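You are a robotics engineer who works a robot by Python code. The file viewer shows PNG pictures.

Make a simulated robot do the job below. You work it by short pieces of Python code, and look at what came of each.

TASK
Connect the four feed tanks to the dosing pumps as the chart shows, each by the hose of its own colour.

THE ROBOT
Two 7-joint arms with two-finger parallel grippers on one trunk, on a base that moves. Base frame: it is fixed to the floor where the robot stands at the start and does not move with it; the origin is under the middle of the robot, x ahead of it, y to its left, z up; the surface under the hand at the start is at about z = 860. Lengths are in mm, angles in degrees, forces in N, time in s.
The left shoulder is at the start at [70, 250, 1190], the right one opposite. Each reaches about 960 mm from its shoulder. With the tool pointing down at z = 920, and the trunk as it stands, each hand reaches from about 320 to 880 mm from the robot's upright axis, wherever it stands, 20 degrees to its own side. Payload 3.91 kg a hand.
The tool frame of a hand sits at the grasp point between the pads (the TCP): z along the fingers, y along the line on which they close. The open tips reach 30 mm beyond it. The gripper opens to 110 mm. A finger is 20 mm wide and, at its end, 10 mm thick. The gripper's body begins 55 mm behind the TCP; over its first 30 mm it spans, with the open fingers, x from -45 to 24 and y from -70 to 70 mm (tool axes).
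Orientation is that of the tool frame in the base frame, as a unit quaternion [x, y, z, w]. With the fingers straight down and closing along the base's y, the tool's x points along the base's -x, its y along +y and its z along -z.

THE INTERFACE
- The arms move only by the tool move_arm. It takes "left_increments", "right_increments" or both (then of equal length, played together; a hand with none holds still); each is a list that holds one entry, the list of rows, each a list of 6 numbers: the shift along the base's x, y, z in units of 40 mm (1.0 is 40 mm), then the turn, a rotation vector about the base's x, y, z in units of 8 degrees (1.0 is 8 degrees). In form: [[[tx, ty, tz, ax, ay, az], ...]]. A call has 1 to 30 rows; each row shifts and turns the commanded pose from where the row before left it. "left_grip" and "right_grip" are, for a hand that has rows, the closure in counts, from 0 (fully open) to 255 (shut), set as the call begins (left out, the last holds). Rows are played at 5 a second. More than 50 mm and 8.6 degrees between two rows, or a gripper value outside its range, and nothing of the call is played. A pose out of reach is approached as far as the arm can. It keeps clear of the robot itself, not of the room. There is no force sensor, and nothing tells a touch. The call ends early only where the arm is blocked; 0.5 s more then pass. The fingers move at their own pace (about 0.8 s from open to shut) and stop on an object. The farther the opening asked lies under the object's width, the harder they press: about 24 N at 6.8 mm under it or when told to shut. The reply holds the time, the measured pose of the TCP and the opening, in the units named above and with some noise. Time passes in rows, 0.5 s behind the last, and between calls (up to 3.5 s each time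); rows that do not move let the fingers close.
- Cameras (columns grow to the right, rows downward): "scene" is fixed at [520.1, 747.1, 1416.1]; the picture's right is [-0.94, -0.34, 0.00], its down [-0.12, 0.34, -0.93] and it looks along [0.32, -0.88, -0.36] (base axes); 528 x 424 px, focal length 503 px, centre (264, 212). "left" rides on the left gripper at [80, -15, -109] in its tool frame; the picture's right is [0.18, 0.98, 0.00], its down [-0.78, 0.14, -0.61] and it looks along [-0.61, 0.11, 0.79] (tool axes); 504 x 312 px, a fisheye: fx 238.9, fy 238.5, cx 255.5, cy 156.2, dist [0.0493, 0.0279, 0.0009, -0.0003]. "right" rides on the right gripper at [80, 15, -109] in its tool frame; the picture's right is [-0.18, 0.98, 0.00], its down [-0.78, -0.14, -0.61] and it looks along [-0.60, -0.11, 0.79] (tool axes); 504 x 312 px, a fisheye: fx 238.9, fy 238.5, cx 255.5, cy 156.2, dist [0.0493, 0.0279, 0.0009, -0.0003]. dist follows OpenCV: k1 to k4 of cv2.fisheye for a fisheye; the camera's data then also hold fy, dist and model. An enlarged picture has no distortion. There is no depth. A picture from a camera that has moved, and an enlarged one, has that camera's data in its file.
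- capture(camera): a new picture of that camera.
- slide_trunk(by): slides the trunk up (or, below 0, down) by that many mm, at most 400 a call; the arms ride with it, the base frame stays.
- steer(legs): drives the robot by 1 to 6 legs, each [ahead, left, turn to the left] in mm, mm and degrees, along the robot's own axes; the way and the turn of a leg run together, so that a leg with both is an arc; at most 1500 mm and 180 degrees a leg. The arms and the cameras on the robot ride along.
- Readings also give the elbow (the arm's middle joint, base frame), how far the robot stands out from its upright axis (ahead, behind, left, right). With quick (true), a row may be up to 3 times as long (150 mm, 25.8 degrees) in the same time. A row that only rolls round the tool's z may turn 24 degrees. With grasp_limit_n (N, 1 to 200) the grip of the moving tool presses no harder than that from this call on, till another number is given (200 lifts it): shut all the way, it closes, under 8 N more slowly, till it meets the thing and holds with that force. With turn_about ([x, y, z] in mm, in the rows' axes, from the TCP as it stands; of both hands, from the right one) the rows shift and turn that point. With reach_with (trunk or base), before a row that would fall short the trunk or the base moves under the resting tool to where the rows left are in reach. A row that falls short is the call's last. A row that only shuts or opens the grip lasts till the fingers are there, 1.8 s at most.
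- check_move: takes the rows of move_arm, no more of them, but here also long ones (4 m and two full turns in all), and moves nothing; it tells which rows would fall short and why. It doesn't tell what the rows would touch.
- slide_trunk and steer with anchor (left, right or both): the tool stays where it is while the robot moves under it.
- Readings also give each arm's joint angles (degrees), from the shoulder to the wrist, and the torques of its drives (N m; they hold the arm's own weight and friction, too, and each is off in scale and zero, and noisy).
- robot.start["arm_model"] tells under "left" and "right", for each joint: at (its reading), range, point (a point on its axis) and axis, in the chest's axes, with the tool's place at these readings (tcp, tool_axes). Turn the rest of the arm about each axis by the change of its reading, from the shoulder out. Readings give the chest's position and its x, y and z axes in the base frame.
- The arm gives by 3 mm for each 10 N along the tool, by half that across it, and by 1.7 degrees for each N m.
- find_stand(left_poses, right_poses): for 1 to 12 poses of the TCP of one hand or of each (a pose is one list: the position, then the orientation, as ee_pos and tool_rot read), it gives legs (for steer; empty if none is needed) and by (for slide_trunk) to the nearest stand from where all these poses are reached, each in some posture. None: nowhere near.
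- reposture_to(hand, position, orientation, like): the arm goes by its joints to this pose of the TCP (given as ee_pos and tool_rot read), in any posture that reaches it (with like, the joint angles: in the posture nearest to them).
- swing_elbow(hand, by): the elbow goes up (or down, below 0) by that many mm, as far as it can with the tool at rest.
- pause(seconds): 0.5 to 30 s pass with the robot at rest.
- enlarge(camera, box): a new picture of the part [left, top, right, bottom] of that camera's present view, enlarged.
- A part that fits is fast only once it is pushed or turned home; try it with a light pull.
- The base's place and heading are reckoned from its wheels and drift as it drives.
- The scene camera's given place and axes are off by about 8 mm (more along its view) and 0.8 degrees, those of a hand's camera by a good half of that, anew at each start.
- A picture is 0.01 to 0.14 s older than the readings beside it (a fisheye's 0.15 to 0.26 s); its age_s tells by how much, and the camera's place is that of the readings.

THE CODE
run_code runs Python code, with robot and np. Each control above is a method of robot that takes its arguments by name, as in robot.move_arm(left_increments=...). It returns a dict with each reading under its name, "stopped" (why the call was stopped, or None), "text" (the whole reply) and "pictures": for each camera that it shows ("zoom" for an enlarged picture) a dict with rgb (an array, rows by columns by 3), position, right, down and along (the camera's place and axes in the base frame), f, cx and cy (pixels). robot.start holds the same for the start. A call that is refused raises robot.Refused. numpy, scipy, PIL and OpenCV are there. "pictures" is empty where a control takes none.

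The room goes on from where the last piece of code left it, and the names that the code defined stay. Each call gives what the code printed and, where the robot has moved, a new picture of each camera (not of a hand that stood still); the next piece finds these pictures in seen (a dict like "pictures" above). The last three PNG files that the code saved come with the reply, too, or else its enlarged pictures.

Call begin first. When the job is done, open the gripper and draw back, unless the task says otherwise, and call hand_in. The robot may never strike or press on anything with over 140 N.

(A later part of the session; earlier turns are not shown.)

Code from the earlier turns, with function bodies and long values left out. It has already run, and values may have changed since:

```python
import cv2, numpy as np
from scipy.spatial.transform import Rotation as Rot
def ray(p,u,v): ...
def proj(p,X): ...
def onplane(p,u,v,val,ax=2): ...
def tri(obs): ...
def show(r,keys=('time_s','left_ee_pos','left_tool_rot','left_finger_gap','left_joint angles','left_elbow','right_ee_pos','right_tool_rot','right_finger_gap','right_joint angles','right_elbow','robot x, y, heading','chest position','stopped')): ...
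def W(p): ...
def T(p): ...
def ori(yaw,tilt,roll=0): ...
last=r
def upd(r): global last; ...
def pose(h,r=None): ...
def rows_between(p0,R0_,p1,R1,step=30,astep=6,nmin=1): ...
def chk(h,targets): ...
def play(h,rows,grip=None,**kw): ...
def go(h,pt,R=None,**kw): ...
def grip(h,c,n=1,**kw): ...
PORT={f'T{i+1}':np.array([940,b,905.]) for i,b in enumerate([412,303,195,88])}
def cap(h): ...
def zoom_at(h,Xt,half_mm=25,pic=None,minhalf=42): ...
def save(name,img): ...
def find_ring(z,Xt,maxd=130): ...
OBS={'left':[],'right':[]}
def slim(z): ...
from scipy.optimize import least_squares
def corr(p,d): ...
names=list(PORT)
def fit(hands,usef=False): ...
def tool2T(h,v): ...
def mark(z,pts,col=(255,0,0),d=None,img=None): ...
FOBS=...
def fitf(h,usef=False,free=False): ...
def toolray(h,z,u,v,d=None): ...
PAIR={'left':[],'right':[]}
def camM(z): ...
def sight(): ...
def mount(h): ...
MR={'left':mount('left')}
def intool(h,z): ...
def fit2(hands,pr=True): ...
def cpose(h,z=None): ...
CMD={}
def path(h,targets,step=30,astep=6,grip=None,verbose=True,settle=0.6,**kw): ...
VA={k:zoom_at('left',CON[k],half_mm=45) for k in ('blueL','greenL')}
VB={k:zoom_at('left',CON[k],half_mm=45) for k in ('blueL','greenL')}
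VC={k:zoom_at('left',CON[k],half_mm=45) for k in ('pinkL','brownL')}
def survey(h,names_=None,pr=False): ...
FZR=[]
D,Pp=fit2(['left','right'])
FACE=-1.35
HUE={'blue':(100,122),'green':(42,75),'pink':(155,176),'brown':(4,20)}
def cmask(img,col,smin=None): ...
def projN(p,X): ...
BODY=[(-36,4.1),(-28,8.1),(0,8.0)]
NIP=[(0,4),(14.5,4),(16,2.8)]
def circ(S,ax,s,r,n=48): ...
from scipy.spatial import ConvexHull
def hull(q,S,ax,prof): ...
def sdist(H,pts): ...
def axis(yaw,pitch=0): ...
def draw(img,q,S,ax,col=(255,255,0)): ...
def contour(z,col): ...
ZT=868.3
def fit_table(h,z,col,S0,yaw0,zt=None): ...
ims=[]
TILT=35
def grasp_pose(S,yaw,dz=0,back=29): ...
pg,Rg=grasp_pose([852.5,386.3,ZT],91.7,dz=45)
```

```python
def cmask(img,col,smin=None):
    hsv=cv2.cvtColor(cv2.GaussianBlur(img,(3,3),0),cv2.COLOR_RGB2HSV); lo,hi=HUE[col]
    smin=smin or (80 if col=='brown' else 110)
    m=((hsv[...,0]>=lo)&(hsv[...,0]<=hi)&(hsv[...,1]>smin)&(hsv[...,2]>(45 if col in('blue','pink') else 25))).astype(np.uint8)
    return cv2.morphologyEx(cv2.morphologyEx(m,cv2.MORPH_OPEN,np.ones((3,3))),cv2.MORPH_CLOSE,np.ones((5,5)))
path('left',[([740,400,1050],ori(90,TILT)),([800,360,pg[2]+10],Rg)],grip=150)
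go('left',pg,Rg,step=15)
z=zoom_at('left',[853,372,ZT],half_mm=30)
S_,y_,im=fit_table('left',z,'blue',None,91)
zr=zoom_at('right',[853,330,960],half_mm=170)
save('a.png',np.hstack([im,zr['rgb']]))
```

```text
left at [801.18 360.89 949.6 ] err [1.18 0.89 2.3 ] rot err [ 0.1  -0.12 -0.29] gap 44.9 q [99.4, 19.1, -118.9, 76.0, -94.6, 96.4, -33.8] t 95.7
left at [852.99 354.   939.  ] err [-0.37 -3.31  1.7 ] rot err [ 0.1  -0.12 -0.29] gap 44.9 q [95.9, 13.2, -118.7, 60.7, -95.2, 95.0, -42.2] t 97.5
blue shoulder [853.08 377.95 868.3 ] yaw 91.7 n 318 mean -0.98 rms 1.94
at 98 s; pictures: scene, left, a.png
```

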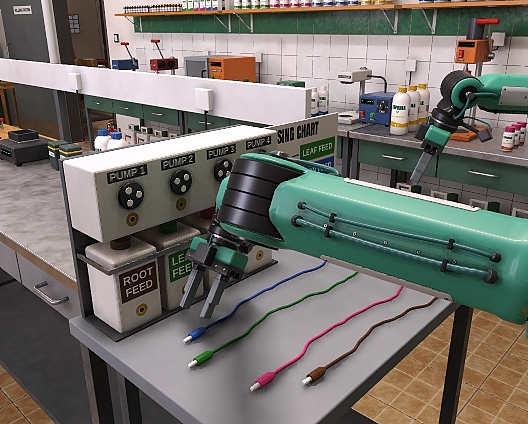

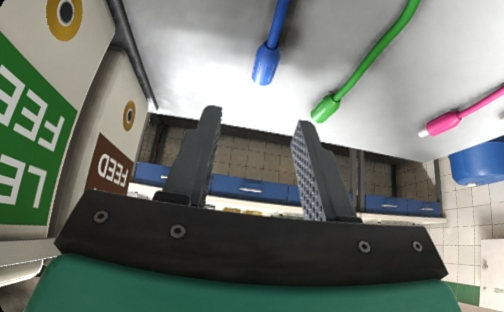

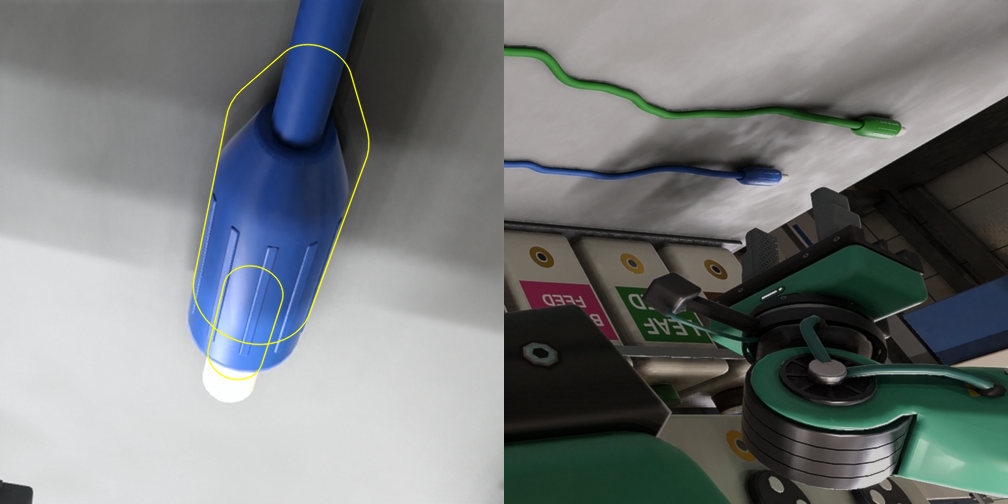

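```python
def fit_table(h,z,col,S0,yaw0,zt=None,pr=True):
    zt=zt or ZT; q=corr(z,D[h]); m,c=contour(z,col)
    dt=cv2.distanceTransform(m,cv2.DIST_L2,5); ys,xs=np.nonzero(dt>0.8*dt.max())
    mid=T(onplane(q,xs.mean(),ys.mean(),zt)); best=None
    starts=[mid+s*T(axis(yaw0)) for s in (10,15,20,25)]+([np.array(S0)] if S0 is not None else [])
    for S1 in starts:
        x=np.array([S1[0],S1[1],yaw0]); f=lambda x,cc:sdist(hull(q,W([x[0],x[1],zt]),axis(x[2]),BODY),cc)+0.5
        for thr in (30,12,5):
            cc=c[np.abs(f(x,c))<thr]
            if len(cc)<20: break
            x=least_squares(f,x,args=(cc,),loss='soft_l1',f_scale=1.5).x
        sc=np.exp(-(f(x,c)/3)**2).sum()
        if best is None or sc>best[0]: best=(sc,x,cc)
    sc,x,cc=best; S=np.array([x[0],x[1],zt]); d=f(x,cc)
    if pr: print(col,'shoulder',S,'yaw %.1f'%x[2],'n',len(cc),'mean %.2f rms %.2f'%(d.mean(),d.std()))
    return S,x[2],draw(z['rgb'],q,W(S),axis(x[2]))
S_,y_,im=fit_table('left',z,'blue',None,91)
print('cam pose',T(cpose('left')[0]),'cmd',T(CMD['left'][0]))
pg,Rg=grasp_pose([852.9,386.3,ZT],91.8)
go('left',pg+[0,0,12],Rg,step=12)
z=zoom_at('left',[853,372,ZT],half_mm=30); S2,y2,im2=fit_table('left',z,'blue',S_,91)
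print('cam pose',T(cpose('left')[0]),'cmd',T(CMD['left'][0]))
save('a.png',np.hstack([im,im2]))
```

```text
blue shoulder [852.91 384.01 868.3 ] yaw 91.6 n 444 mean -1.58 rms 1.50
cam pose [853.79 356.3  938.8 ] cmd [853.36 357.31 937.3 ]
left at [854.22 357.79 907.2 ] err [0.41 0.47 2.9 ] rot err [-0.01 -0.09 -0.28] gap 44.9 q [93.0, 12.5, -119.3, 58.7, -96.4, 92.8, -41.9] t 99.7
blue shoulder [853.39 383.33 868.3 ] yaw 91.4 n 378 mean -1.55 rms 2.11
cam pose [855.28 356.96 906.81] cmd [853.81 357.31 904.3 ]
at 100 s; pictures: scene, left, a.png
```

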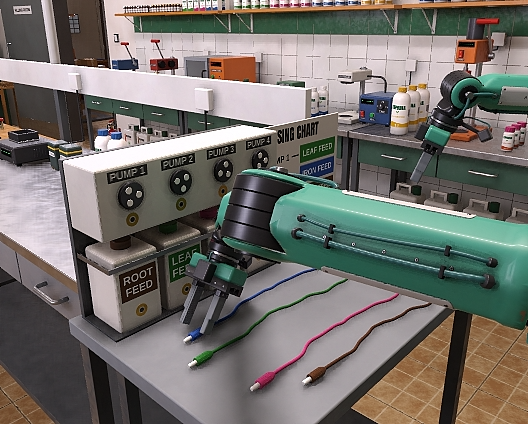

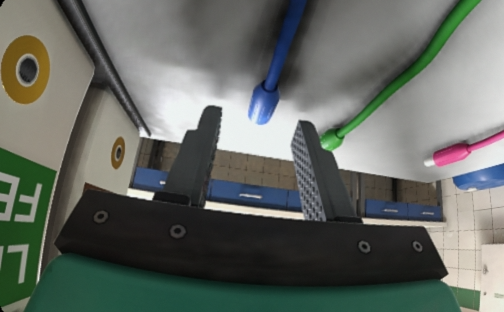

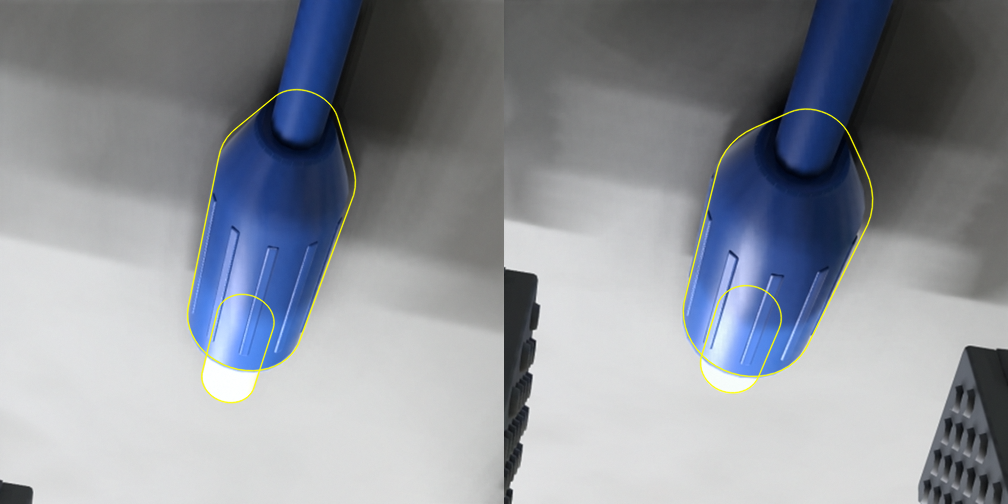

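```python
for k,ua,ub in [('blueL',(390,287),(407,796-504)),('greenL',(909-504,301),(900-504,812-504))]:
    print(T(tri([(corr(VA[k],D['left']),*ua),(corr(VB[k],D['left']),*ub)])[0]))
ZT=866.8
S2,y2,im2=fit_table('left',z,'blue',S_,91)
def nudge(h,d,rv=None,**kw):
    p,R=CMD[h]; R1=R if rv is None else Rot.from_rotvec(W(rv),degrees=True)*R
    return go(h,T(p)+np.array(d,float),R1,**kw)
pg,Rg=grasp_pose([853.2,386.5,ZT],91.6)
d=pg-T(cpose('left')[0]); print(d)
nudge('left',d+[0,0,0.7],step=6)
z=zoom_at('left',[853,372,ZT],half_mm=26); S3,y3,im3=fit_table('left',z,'blue',S2,91)
print('cam pose',T(cpose('left')[0]),'cmd',T(CMD['left'][0]))
zr=zoom_at('right',[853,370,880],half_mm=60)
save('a.png',np.hstack([im2,im3,zr['rgb']]))
```

```text
[852.11 402.6  868.37]
[789.68 444.83 868.84]
blue shoulder [852.9  386.87 866.8 ] yaw 92.2 n 438 mean -1.07 rms 1.59
[ -1.28   0.55 -16.01]
left at [853.88 357.55 890.8 ] err [ 1.34 -0.32  1.81] rot err [-0.01 -0.09 -0.28] gap 44.9 q [91.7, 12.1, -119.7, 57.9, -96.9, 91.7, -41.7] t 101.2
blue shoulder [851.52 388.83 866.8 ] yaw 93.4 n 284 mean -1.26 rms 2.00
cam pose [853.8  357.74 890.7 ] cmd [852.54 357.87 888.99]
at 101 s; pictures: scene, left, a.png
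```

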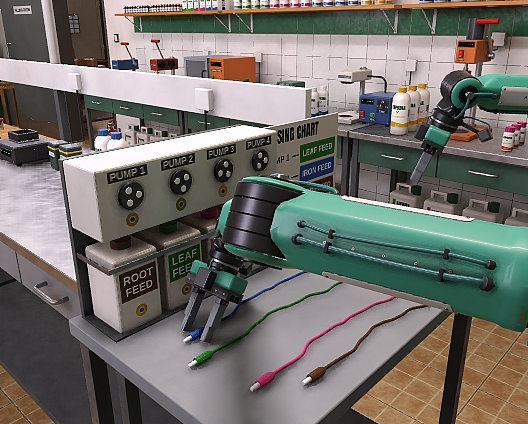

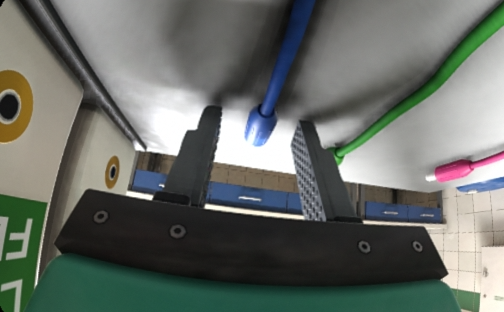

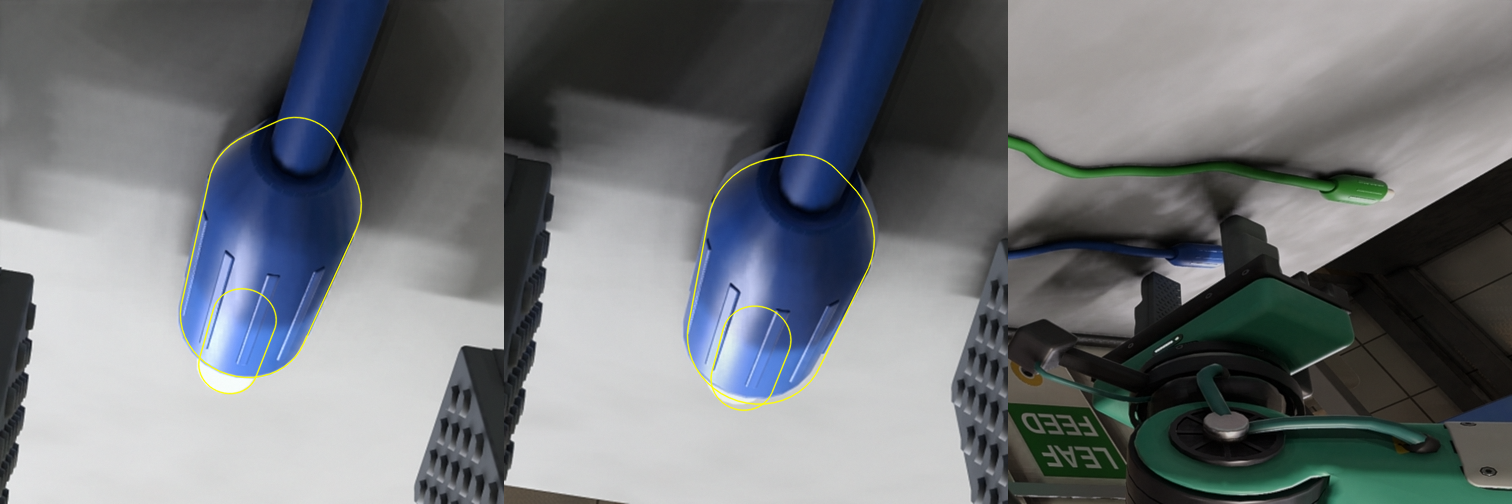

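```python
grip('left',255,n=3); upd(robot.pause(seconds=0.6))
BOX={'left':[218,88,302,172]}
z0=robot.enlarge(camera='left',box=BOX['left'])['pictures']['zoom']; g0=cpose('left',z0)
nudge('left',[0,0,25],step=10)
nudge('left',[-50,-30,35],step=15)
z1=robot.enlarge(camera='left',box=BOX['left'])['pictures']['zoom']
zr=zoom_at('right',T(CMD['left'][0])+[0,-20,-30],half_mm=90)
save('a.png',np.hstack([z0['rgb'],z1['rgb'],zr['rgb']]))
```

```text
left gap 14.7
left at [854.03 354.93 915.1 ] err [ 1.49 -2.94  1.11] rot err [-0.1  -0.15  0.13] gap 14.7 q [93.6, 12.6, -118.8, 58.8, -96.0, 93.5, -42.0] t 104.8
left at [805.25 327.96 950.3 ] err [2.72 0.09 1.31] rot err [-0.1  -0.15  0.13] gap 14.7 q [98.3, 15.4, -117.2, 72.7, -93.9, 98.0, -33.0] t 106.9
at 107 s; pictures: scene, left, a.png
```

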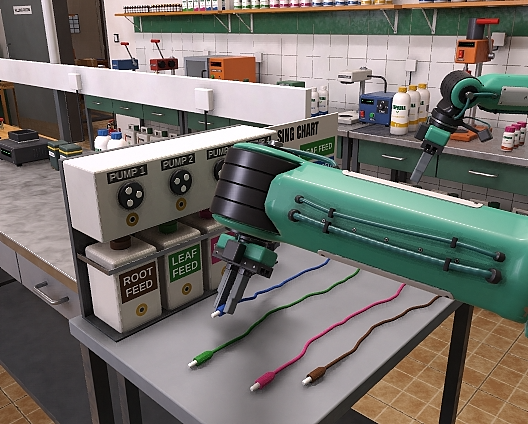

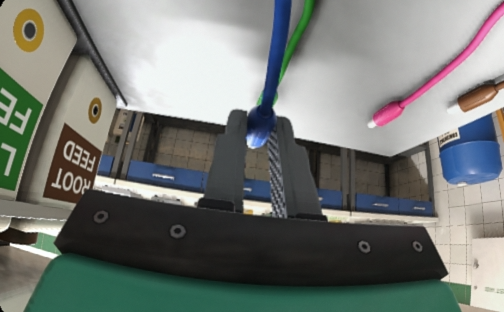

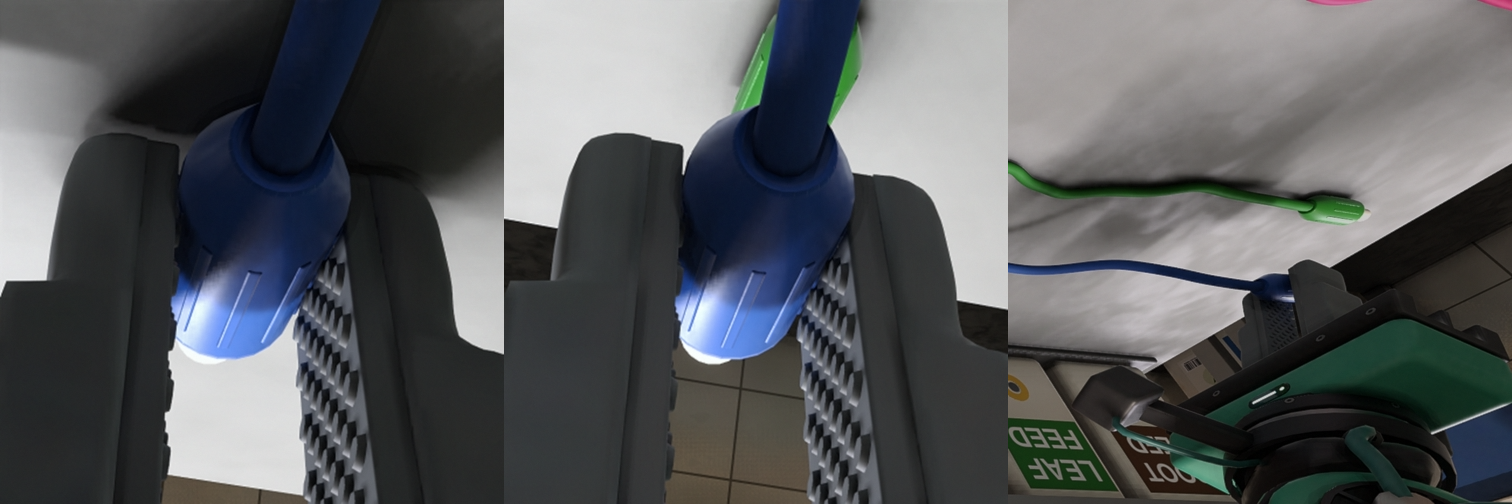

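```python
def fw(t): return np.array([-np.cos(np.radians(t)),0,np.sin(np.radians(t))])
def upv(t): return np.array([-np.sin(np.radians(t)),0,-np.cos(np.radians(t))])
HS=29*fw(TILT)-24*upv(TILT); HA=fw(TILT)
NRM=T(axis(FACE)); LAT=T(axis(FACE+90))
def ins_pose(port,gap,hs=None,tilt=None,yaw=None):
    """TCP pose with the plug's shoulder 'gap' mm in front of the port"""
    R=ori(FACE if yaw is None else yaw,tilt or TILT); hs=HS if hs is None else hs
    return PORT[port]-gap*NRM-T(R.apply(hs)),R
p,R=ins_pose('T4',70)
path('left',[([790,220,990],ori(50,TILT)),([800,110,990],ori(10,TILT)),(p+[0,0,10],R)],step=20,astep=5)
```

```text
left at [852.06  88.   937.7 ] err [ 2.4  -1.98  3.25] rot err [-0.19  0.24  0.19] gap 14.7 q [97.1, 3.7, -115.6, 75.1, -113.8, 58.2, -96.1] t 112.6
at 113 s; pictures: scene, left
```

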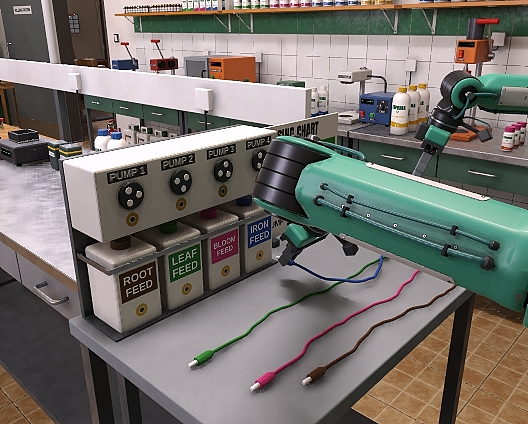

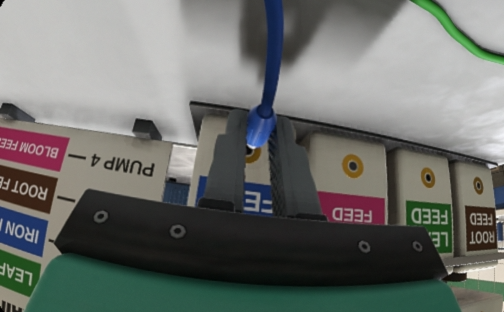

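```python
pl=corr(seen['left'],D['left']); print('chart feet',T(onplane(pl,145,122,860)),T(onplane(pl,12,106,860)))
pr=corr(cap('right'),D['right']); save('b.png',cv2.resize(pr['rgb'],None,fx=2,fy=2))
go('right',[890,-130,980],ori(38,35),grip=255)
zr=zoom_at('right',PORT['T4']-40*NRM,half_mm=50)
z1=robot.enlarge(camera='left',box=BOX['left'])['pictures']['zoom']
def hand_plug(h,hs=None,ha=None,z=None):
    p,R=cpose(h,z); return p+R.apply(HS if hs is None else hs),R.apply(HA if ha is None else ha)
def drawring(img,q,P,col=(255,0,0)):
    img=img.copy()
    for r_ in (13,4.6):
        cv2.polylines(img,[np.round(projN(q,circ(W(P),axis(FACE),0,r_))*16).astype(np.int32)],True,col,1,cv2.LINE_AA,4)
    return img
Sw,aw=hand_plug('left',z=z1)
ims=[]
for h,z in (('left',z1),('right',zr)):
    q=corr(z,D[h]); ims.append(drawring(draw(z['rgb'],q,Sw,aw),q,PORT['T4']))
save('a.png',np.hstack(ims))
```

```text
chart feet [1016.49  -45.08  860.  ] [1012.34 -284.8   860.  ]
!! not reached [ 831.02 -145.45 1017.8 ] [ 890. -130.  980.] None
Traceback (most recent call last):
  File "code28", line 4, in <module>
    go('right',[890,-130,980],ori(38,35),grip=255)
    ~~^^^^^^^^^^^^^^^^^^^^^^^^^^^^^^^^^^^^^^^^^^^^
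  File "code6", line 20, in go
    def go(h,pt,R=None,**kw): return path(h,[(pt,R)],**kw)
                                     ~~~~^^^^^^^^^^^^^^^^^
  File "code18", line 16, in path
    CMD.pop(h,None); print('!! not reached',T(p1),T(p),bad); raise RuntimeError('not reached')
                                                             ^^^^^^^^^^^^^^^^^^^^^^^^^^^^^^^^^
RuntimeError: not reached
at 116 s; pictures: scene, right, b.png
```

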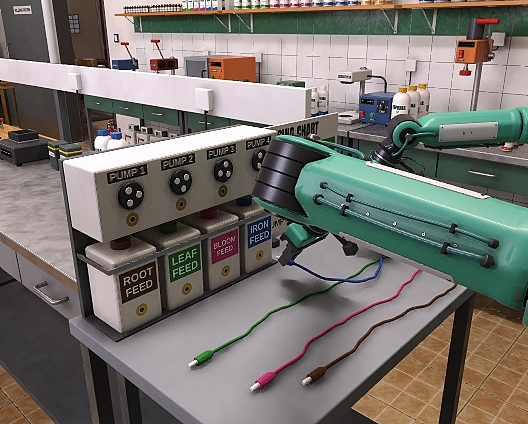

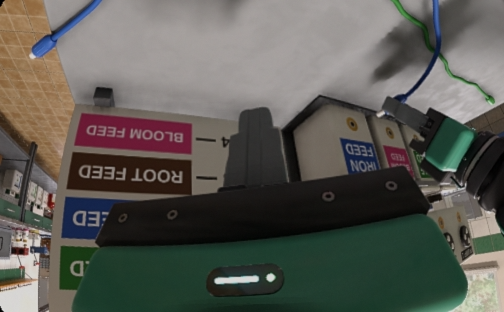

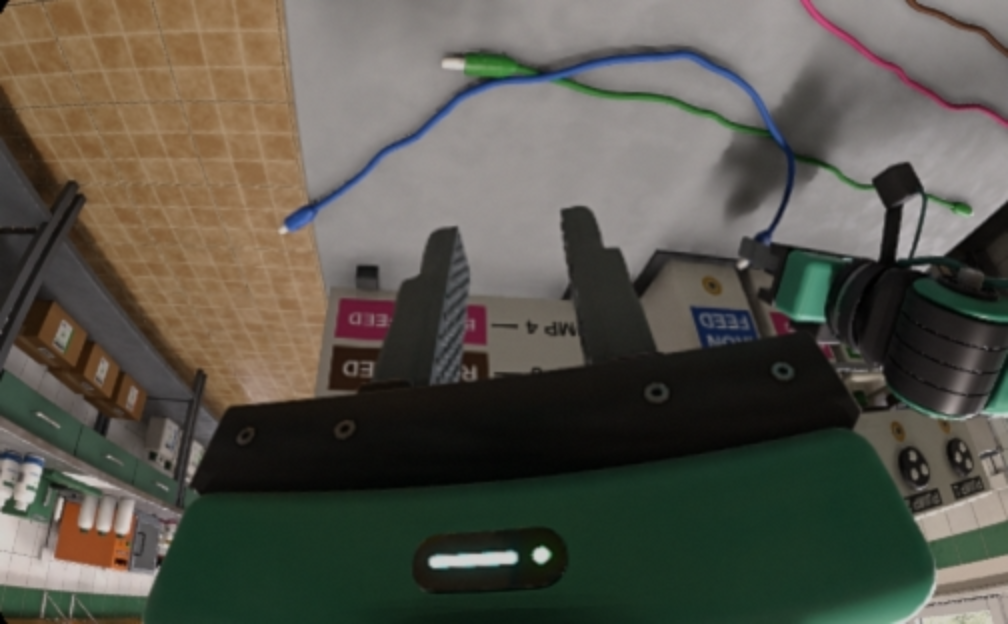

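```python
print(last['right_joint angles'], last['text'][:300])
zr=zoom_at('right',PORT['T4']-40*NRM,half_mm=50)
z1=robot.enlarge(camera='left',box=BOX['left'])['pictures']['zoom']
def hand_plug(h,hs=None,ha=None,z=None):
    p,R=cpose(h,z); return p+R.apply(HS if hs is None else hs),R.apply(HA if ha is None else ha)
def drawring(img,q,P,col=(255,0,0)):
    img=img.copy()
    for r_ in (13,4.6):
        cv2.polylines(img,[np.round(projN(q,circ(W(P),axis(FACE),0,r_))*16).astype(np.int32)],True,col,1,cv2.LINE_AA,4)
    return img
Sw,aw=hand_plug('left',z=z1)
ims=[]
for h,z in (('left',z1),('right',zr)):
    q=corr(z,D[h]); ims.append(drawring(draw(z['rgb'],q,Sw,aw),q,PORT['T4']))
save('a.png',cv2.resize(np.hstack(ims),None,fx=1.5,fy=1.5,interpolation=cv2.INTER_CUBIC))
print(T(Sw),T(aw))
```

```text
[93.6, 53.0, -96.3, 92.0, -92.1, 55.8, -171.9] time_s: 115.7
left_ee_pos: [827.0, -223.2, 937.7]
left_tool_rot: [0.183, 0.937, -0.059, 0.293]
left_finger_gap: 14.7
left_joint angles: [97.0, 3.6, -115.7, 75.1, -114.0, 58.1, -95.9]
left_joint torques: [32.25, 1.38, 6.79, -2.11, -0.38, 0.03, -0.01]
left_elbow: [693.6, 163.0, 1230.5]
right_ee_pos: [
[880.55  88.97 913.52] [ 1.   -0.02 -0.  ]
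at 116 s; pictures: a.png
```

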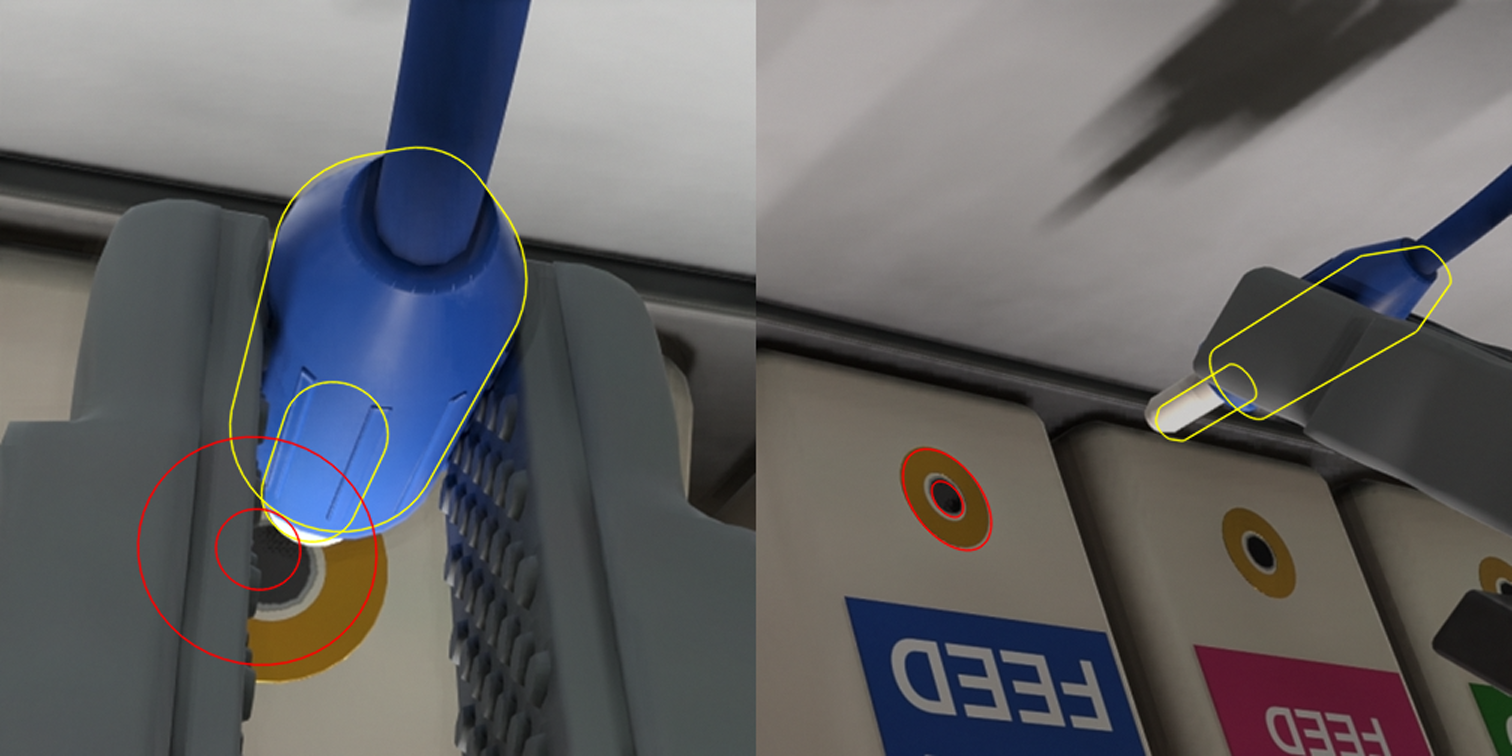

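```python
from scipy.ndimage import map_coordinates
def ring_fit(z,q,port,rng=6):
    """centre of a partly hidden ring on the face plane, in the (noisy) frame of this picture"""
    hsv=cv2.cvtColor(cv2.GaussianBlur(z['rgb'],(3,3),0),cv2.COLOR_RGB2HSV)
    m=((hsv[...,0]>=14)&(hsv[...,0]<=32)&(hsv[...,1]>130)&(hsv[...,2]>30)).astype(np.uint8)
    m=cv2.morphologyEx(m,cv2.MORPH_OPEN,np.ones((3,3)))
    cs,_=cv2.findContours(m,cv2.RETR_LIST,cv2.CHAIN_APPROX_NONE)
    cs=[c[:,0,:] for c in cs if len(c)>20]
    if not cs: return None,0
    c=np.vstack(cs).astype(float)
    Dr=T(np.outer((c[:,0]-q['cx'])/q['f'],q['right'])+np.outer((c[:,1]-q['cy'])/q['f'],q['down'])+q['along']); o=T(q['position'])
    X=o+Dr*(((PORT[port]-o)@NRM)/(Dr@NRM))[:,None]-PORT[port]; y=np.c_[X@LAT,X[:,2]]; y=y[np.linalg.norm(y,axis=1)<14+rng*1.4]
    if len(y)<20: return None,0
    g=np.arange(-rng,rng+.01,0.25); G=np.array(np.meshgrid(g,g)).reshape(2,-1).T
    rr=np.linalg.norm(y[None]-G[:,None],axis=2); sc=(np.exp(-((rr-RO)/0.3)**2)+np.exp(-((rr-RI)/0.3)**2)).sum(1); x=G[sc.argmax()]
    for _ in range(2):
        rr=np.linalg.norm(y-x,axis=1); a=np.abs(rr-RO)<0.45; b=np.abs(rr-RI)<0.45
        x=least_squares(lambda x:np.r_[np.linalg.norm(y[a]-x,axis=1)-RO,np.linalg.norm(y[b]-x,axis=1)-RI],x).x
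    return PORT[port]+x[0]*LAT+[0,0,x[1]],int(a.sum()+b.sum())
RO,RI=12.95,6.1
def gradimg(z,s=1.2):
    lab=cv2.GaussianBlur(cv2.cvtColor(z['rgb'],cv2.COLOR_RGB2LAB).astype(np.float32),(0,0),s)
    return cv2.Sobel(lab,cv2.CV_32F,1,0)/8,cv2.Sobel(lab,cv2.CV_32F,0,1)/8
def outline(H,step=2.):
    V=H.points[H.vertices]; P=[];N=[]
    V2=np.roll(V,-1,0); L=np.linalg.norm(V2-V,axis=1); cs=np.r_[0,np.cumsum(L)]; s=np.arange(0,cs[-1],step); i=np.searchsorted(cs,s,side='right')-1
    t=((V2-V)/L[:,None])[i]; return V[i]+t*(s-cs[i])[:,None],np.c_[t[:,1],-t[:,0]]
def escore(G,P,N,capv=6):
    ix=np.clip(np.round(P[:,0]).astype(int),0,G[0].shape[1]-1); iy=np.clip(np.round(P[:,1]).astype(int),0,G[0].shape[0]-1)
    g=np.linalg.norm(G[0][iy,ix]*N[:,:1]+G[1][iy,ix]*N[:,1:],axis=1); return np.log1p(g/capv*3).mean()
def shift_search(G,P,N,rng,step=1):
    best=None
    for du in np.arange(-rng,rng+.1,step):
        for dv in np.arange(-rng,rng+.1,step):
            s=escore(G,P+[du,dv],N)
            if best is None or s>best[0]: best=(s,du,dv)
    return best
def tip_side(z,q,S,ax,rng=22):
    """pixel of the spigot's tip centre in a side view"""
    P,N=outline(hull(q,S,ax,NIP),1.5); t=proj(q,S+16*ax); s0=proj(q,S+6*ax); e=(t-s0)/np.linalg.norm(t-s0)
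    k=(P-s0)@e>0; s,du,dv=shift_search(gradimg(z),P[k],N[k],rng); return t+[du,dv],np.array([du,dv])
def shifted(q,d):
    q=dict(q); q['cx']=q['cx']+d[0]; q['cy']=q['cy']+d[1]; return q
def fit_held(h,z,hs,ha,rng=14):
    """shift of the held plug across the line of sight, from its outline in the hand's own camera"""
    q=corr(intool(h,z),D[h]); G=gradimg(z)
    H=hull(q,hs,ha,BODY); P,N=outline(H); Pn,Nn=outline(hull(q,hs,ha,NIP)); k=sdist(H,Pn)>1
    t=proj(q,hs)-proj(q,hs-36*ha); t/=np.linalg.norm(t); front=N@t>0.6; rear=(N@t<-0.1)&(N@t>-0.85)
    kk=front|rear
    s,du,dv=shift_search(G,np.vstack([P[kk],Pn[k]]),np.vstack([N[kk],Nn[k]]),rng)
    dist=(hs-14*ha-q['position'])@q['along']; d=(du*q['right']+dv*q['down'])*dist/q['f']
    v=hs-14*ha-q['position']; d=d-v*(d@ha)/(v@ha)
    print('held shift px',du,dv,'mm',d); return hs+d
def intool_draw(h,z,hs,ha): return draw(z['rgb'],corr(intool(h,z),D[h]),hs,ha)
HOLD={'left':[HS+1.0*HA,HA.copy()]}
HOLD['left'][0]=fit_held('left',z1,*HOLD['left']); print(HOLD)
OTHER={'left':'right','right':'left'}
def measure(h,port,side=True,fn='a.png'):
    hs,ha=HOLD[h]; z=robot.enlarge(camera=h,box=BOX[h])['pictures']['zoom']; q=corr(z,D[h])
    S,ax=hand_plug(h,hs,ha,z); C,n=ring_fit(z,q,port); tip=T(S+16*ax)
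    im=draw(z['rgb'],q,S,ax); out={}
    if C is not None:
        im=drawring(im,q,C); v=tip-C; out['own']=np.array([v@NRM,v@LAT,v[2]]); print('own view: tip - port (in, left, up)',out['own'],'n',n,'axis',T(ax))
    ims=[im]
    if side:
        o=OTHER[h]; zs=zoom_at(o,(tip+PORT[port])/2,half_mm=30); qs=corr(zs,D[o]); Cs,ns=ring_fit(zs,qs,port)
        uv,sh=tip_side(zs,qs,S,ax); ims.append(drawring(draw(zs['rgb'],shifted(qs,sh),S,ax),qs,Cs if Cs is not None else PORT[port]))
        if C is not None and Cs is not None:
            q1=dict(q); q1['position']=q['position']-W(C-PORT[port]); q2=dict(qs); q2['position']=qs['position']-W(Cs-PORT[port])
            X,e=tri([(q1,*proj(q,W(tip))),(q2,*uv)]); v=T(X)-PORT[port]; out['both']=np.array([v@NRM,v@LAT,v[2]]); print('both views:',out['both'],'resid px',e,'n',ns)
    save(fn,cv2.resize(np.hstack(ims),None,fx=1.5,fy=1.5,interpolation=cv2.INTER_CUBIC)); return out
def rel(h,d,**kw): return nudge(h,d[0]*NRM+d[1]*LAT+[0,0,d[2]],**kw)
m=measure('left','T4',fn='b.png')
v=m['both']; rel('left',[-11-v[0],-v[1],-v[2]],step=8)
m=measure('left','T4')
```

```text
held shift px 2.0 1.0 mm [-0.04  0.22 -0.06]
{'left': [array([-10.85,   0.22,  36.8 ]), array([-0.82,  0.  ,  0.57])]}
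own view: tip - port (in, left, up) [-51.08  -1.43  11.38] n 224 axis [ 1.   -0.02 -0.  ]
both views: [-51.34  -1.39  11.71] resid px [array([0.3, 1.8]), array([-0.2, -0.8])] n 145
left at [890.84  90.78 925.4 ] err [0.82 0.37 2.66] rot err [-0.19  0.24  0.19] gap 14.7 q [94.2, 1.4, -115.3, 65.5, -111.8, 55.3, -102.8] t 118.1
own view: tip - port (in, left, up) [-11.98   1.02  -0.25] n 270 axis [ 1.   -0.02 -0.  ]
both views: [-13.65   0.86   0.35] resid px [array([-0. , -0.2]), array([0. , 0.1])] n 159
at 120 s; pictures: scene, left, b.png, a.png
```

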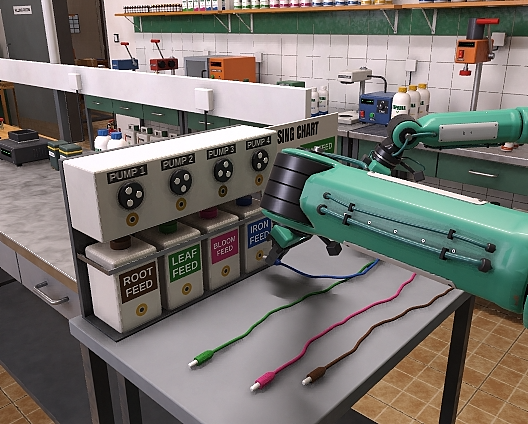

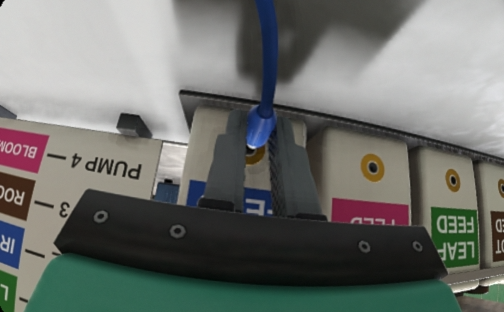

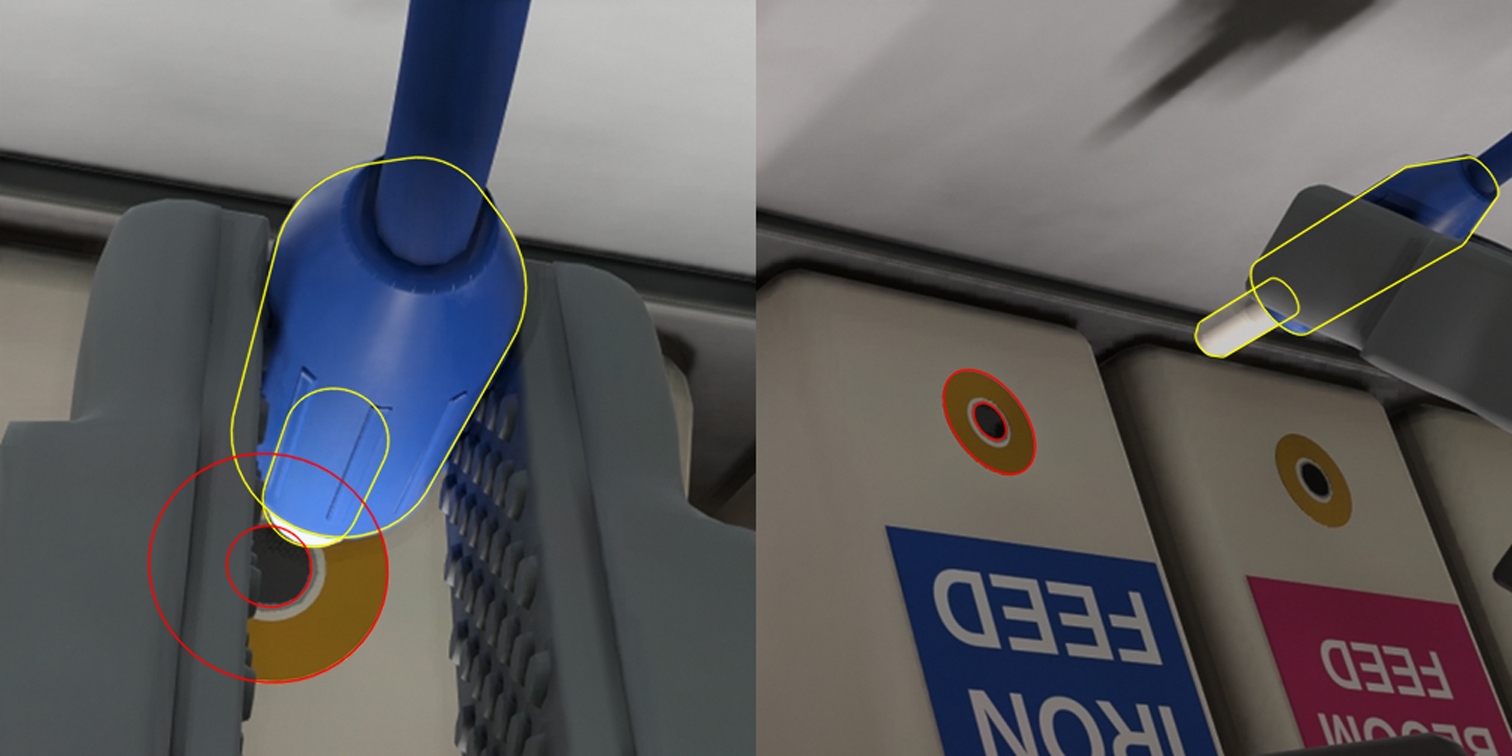

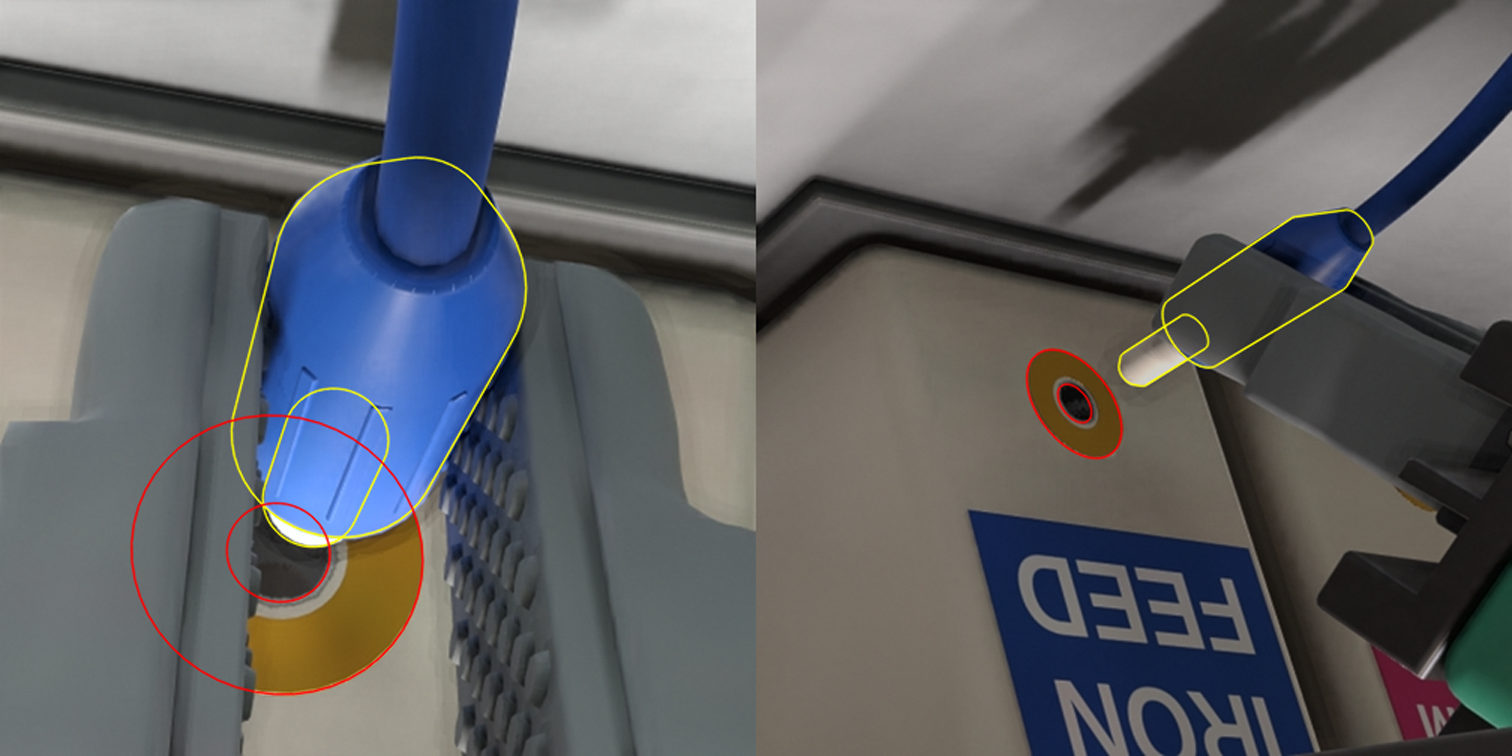

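```python
v=m['both']; rel('left',[-3-v[0],-v[1],-v[2]],step=4)
m=measure('left','T4')
```

```text
left at [900.9   89.39 923.1 ] err [0.27 0.09 0.7 ] rot err [-0.19  0.24  0.19] gap 14.7 q [93.3, 0.4, -115.0, 62.1, -110.9, 54.7, -105.2] t 121.5
own view: tip - port (in, left, up) [-0.44 -0.2  -2.09] n 247 axis [ 1.   -0.02 -0.  ]
both views: [-1.7  -0.25 -1.33] resid px [array([0.3, 2.3]), array([-0.2, -0.9])] n 135
at 122 s; pictures: scene, left, a.png
```

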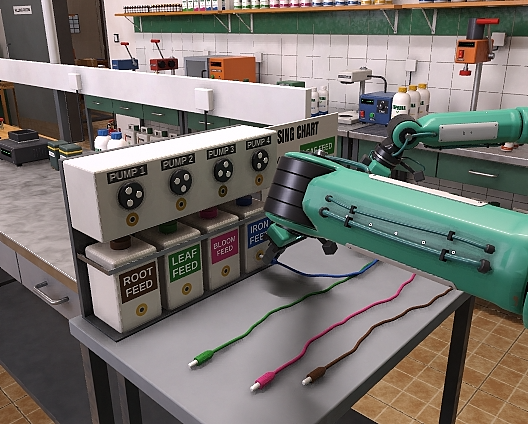

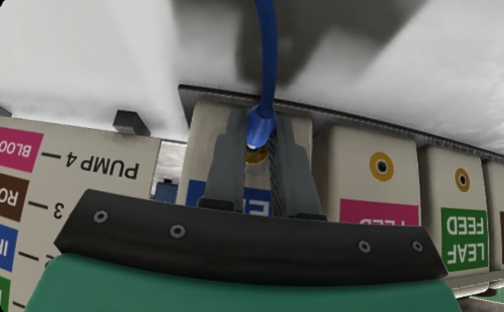

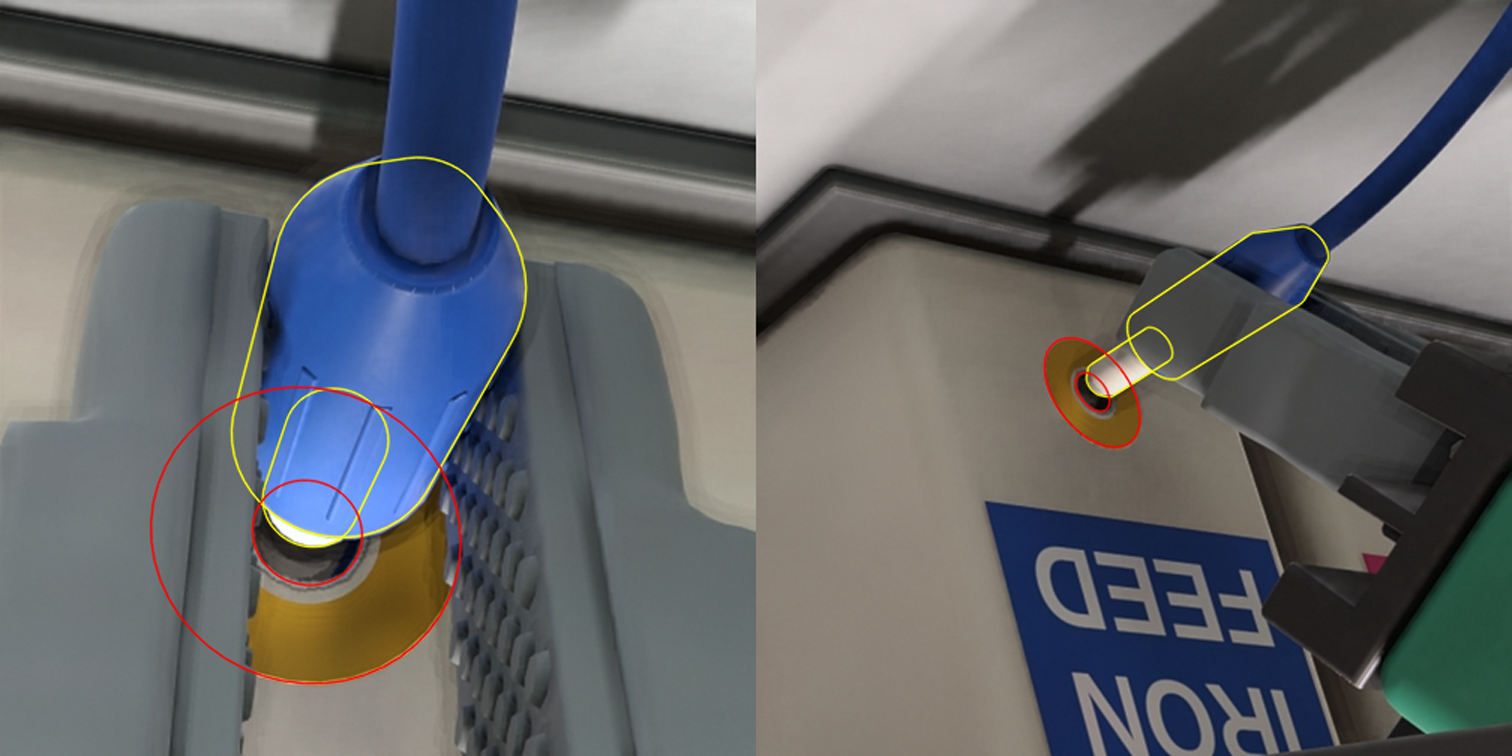

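```python
for i in range(3):
    v=m['both']
    if np.hypot(v[1],v[2])<0.7: break
    rel('left',[0,-v[1]*0.8,-v[2]*0.8],step=4); m=measure('left','T4',fn='b.png')
v=m['both']
if np.hypot(v[1],v[2])<0.9:
    rel('left',[6-v[0],-v[1]*.5,-v[2]*.5],step=2.5); m=measure('left','T4'); print(last['left_joint torques'])
```

```text
left at [902.34  88.44 923.8 ] err [ 1.7  -1.06  0.34] rot err [-0.19  0.24  0.19] gap 14.7 q [93.4, 0.3, -115.0, 61.9, -110.8, 54.7, -105.4] t 122.5
own view: tip - port (in, left, up) [ 0.04 -0.51 -1.19] n 245 axis [ 1.   -0.02 -0.  ]
both views: [-0.97 -0.61 -0.85] resid px [array([-0. , -0.3]), array([0. , 0.1])] n 148
left at [902.51  88.83 924.9 ] err [ 1.86 -1.16  0.76] rot err [-0.19  0.24  0.19] gap 14.7 q [93.5, 0.4, -114.9, 62.1, -110.7, 54.8, -105.5] t 123.7
own view: tip - port (in, left, up) [0.26 0.13 0.45] n 226 axis [ 1.   -0.02 -0.  ]
both views: [-1.06  0.01  0.98] resid px [array([0.1, 0.4]), array([-0. , -0.1])] n 173
left at [902.13  89.54 924.  ] err [ 1.48 -0.44  0.64] rot err [-0.19  0.24  0.19] gap 14.7 q [93.4, 0.5, -115.0, 62.1, -110.8, 54.7, -105.4] t 124.8
own view: tip - port (in, left, up) [-0.29  0.58 -0.81] n 239 axis [ 1.   -0.02 -0.  ]
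both views: [-1.18  0.47 -0.58] resid px [array([-0.1, -0.8]), array([0.1, 0.3])] n 155
left at [907.96  89.42 925.8 ] err [ 0.13 -0.15  2.15] rot err [-0.15  0.21  0.06] gap 14.7 q [93.0, -0.1, -114.7, 60.3, -110.1, 54.5, -107.0] t 126.5
own view: tip - port (in, left, up) [ 5.56 -0.09 -0.44] n 228 axis [ 1.   -0.02 -0.  ]
both views: [ 0.06 -0.75  1.05] resid px [array([-0.6, -4.4]), array([0.3, 1.7])] n 193
[34.38, 2.1, 6.33, -2.64, -0.72, -0.14, -0.13]
at 127 s; pictures: scene, left, b.png, a.png
```

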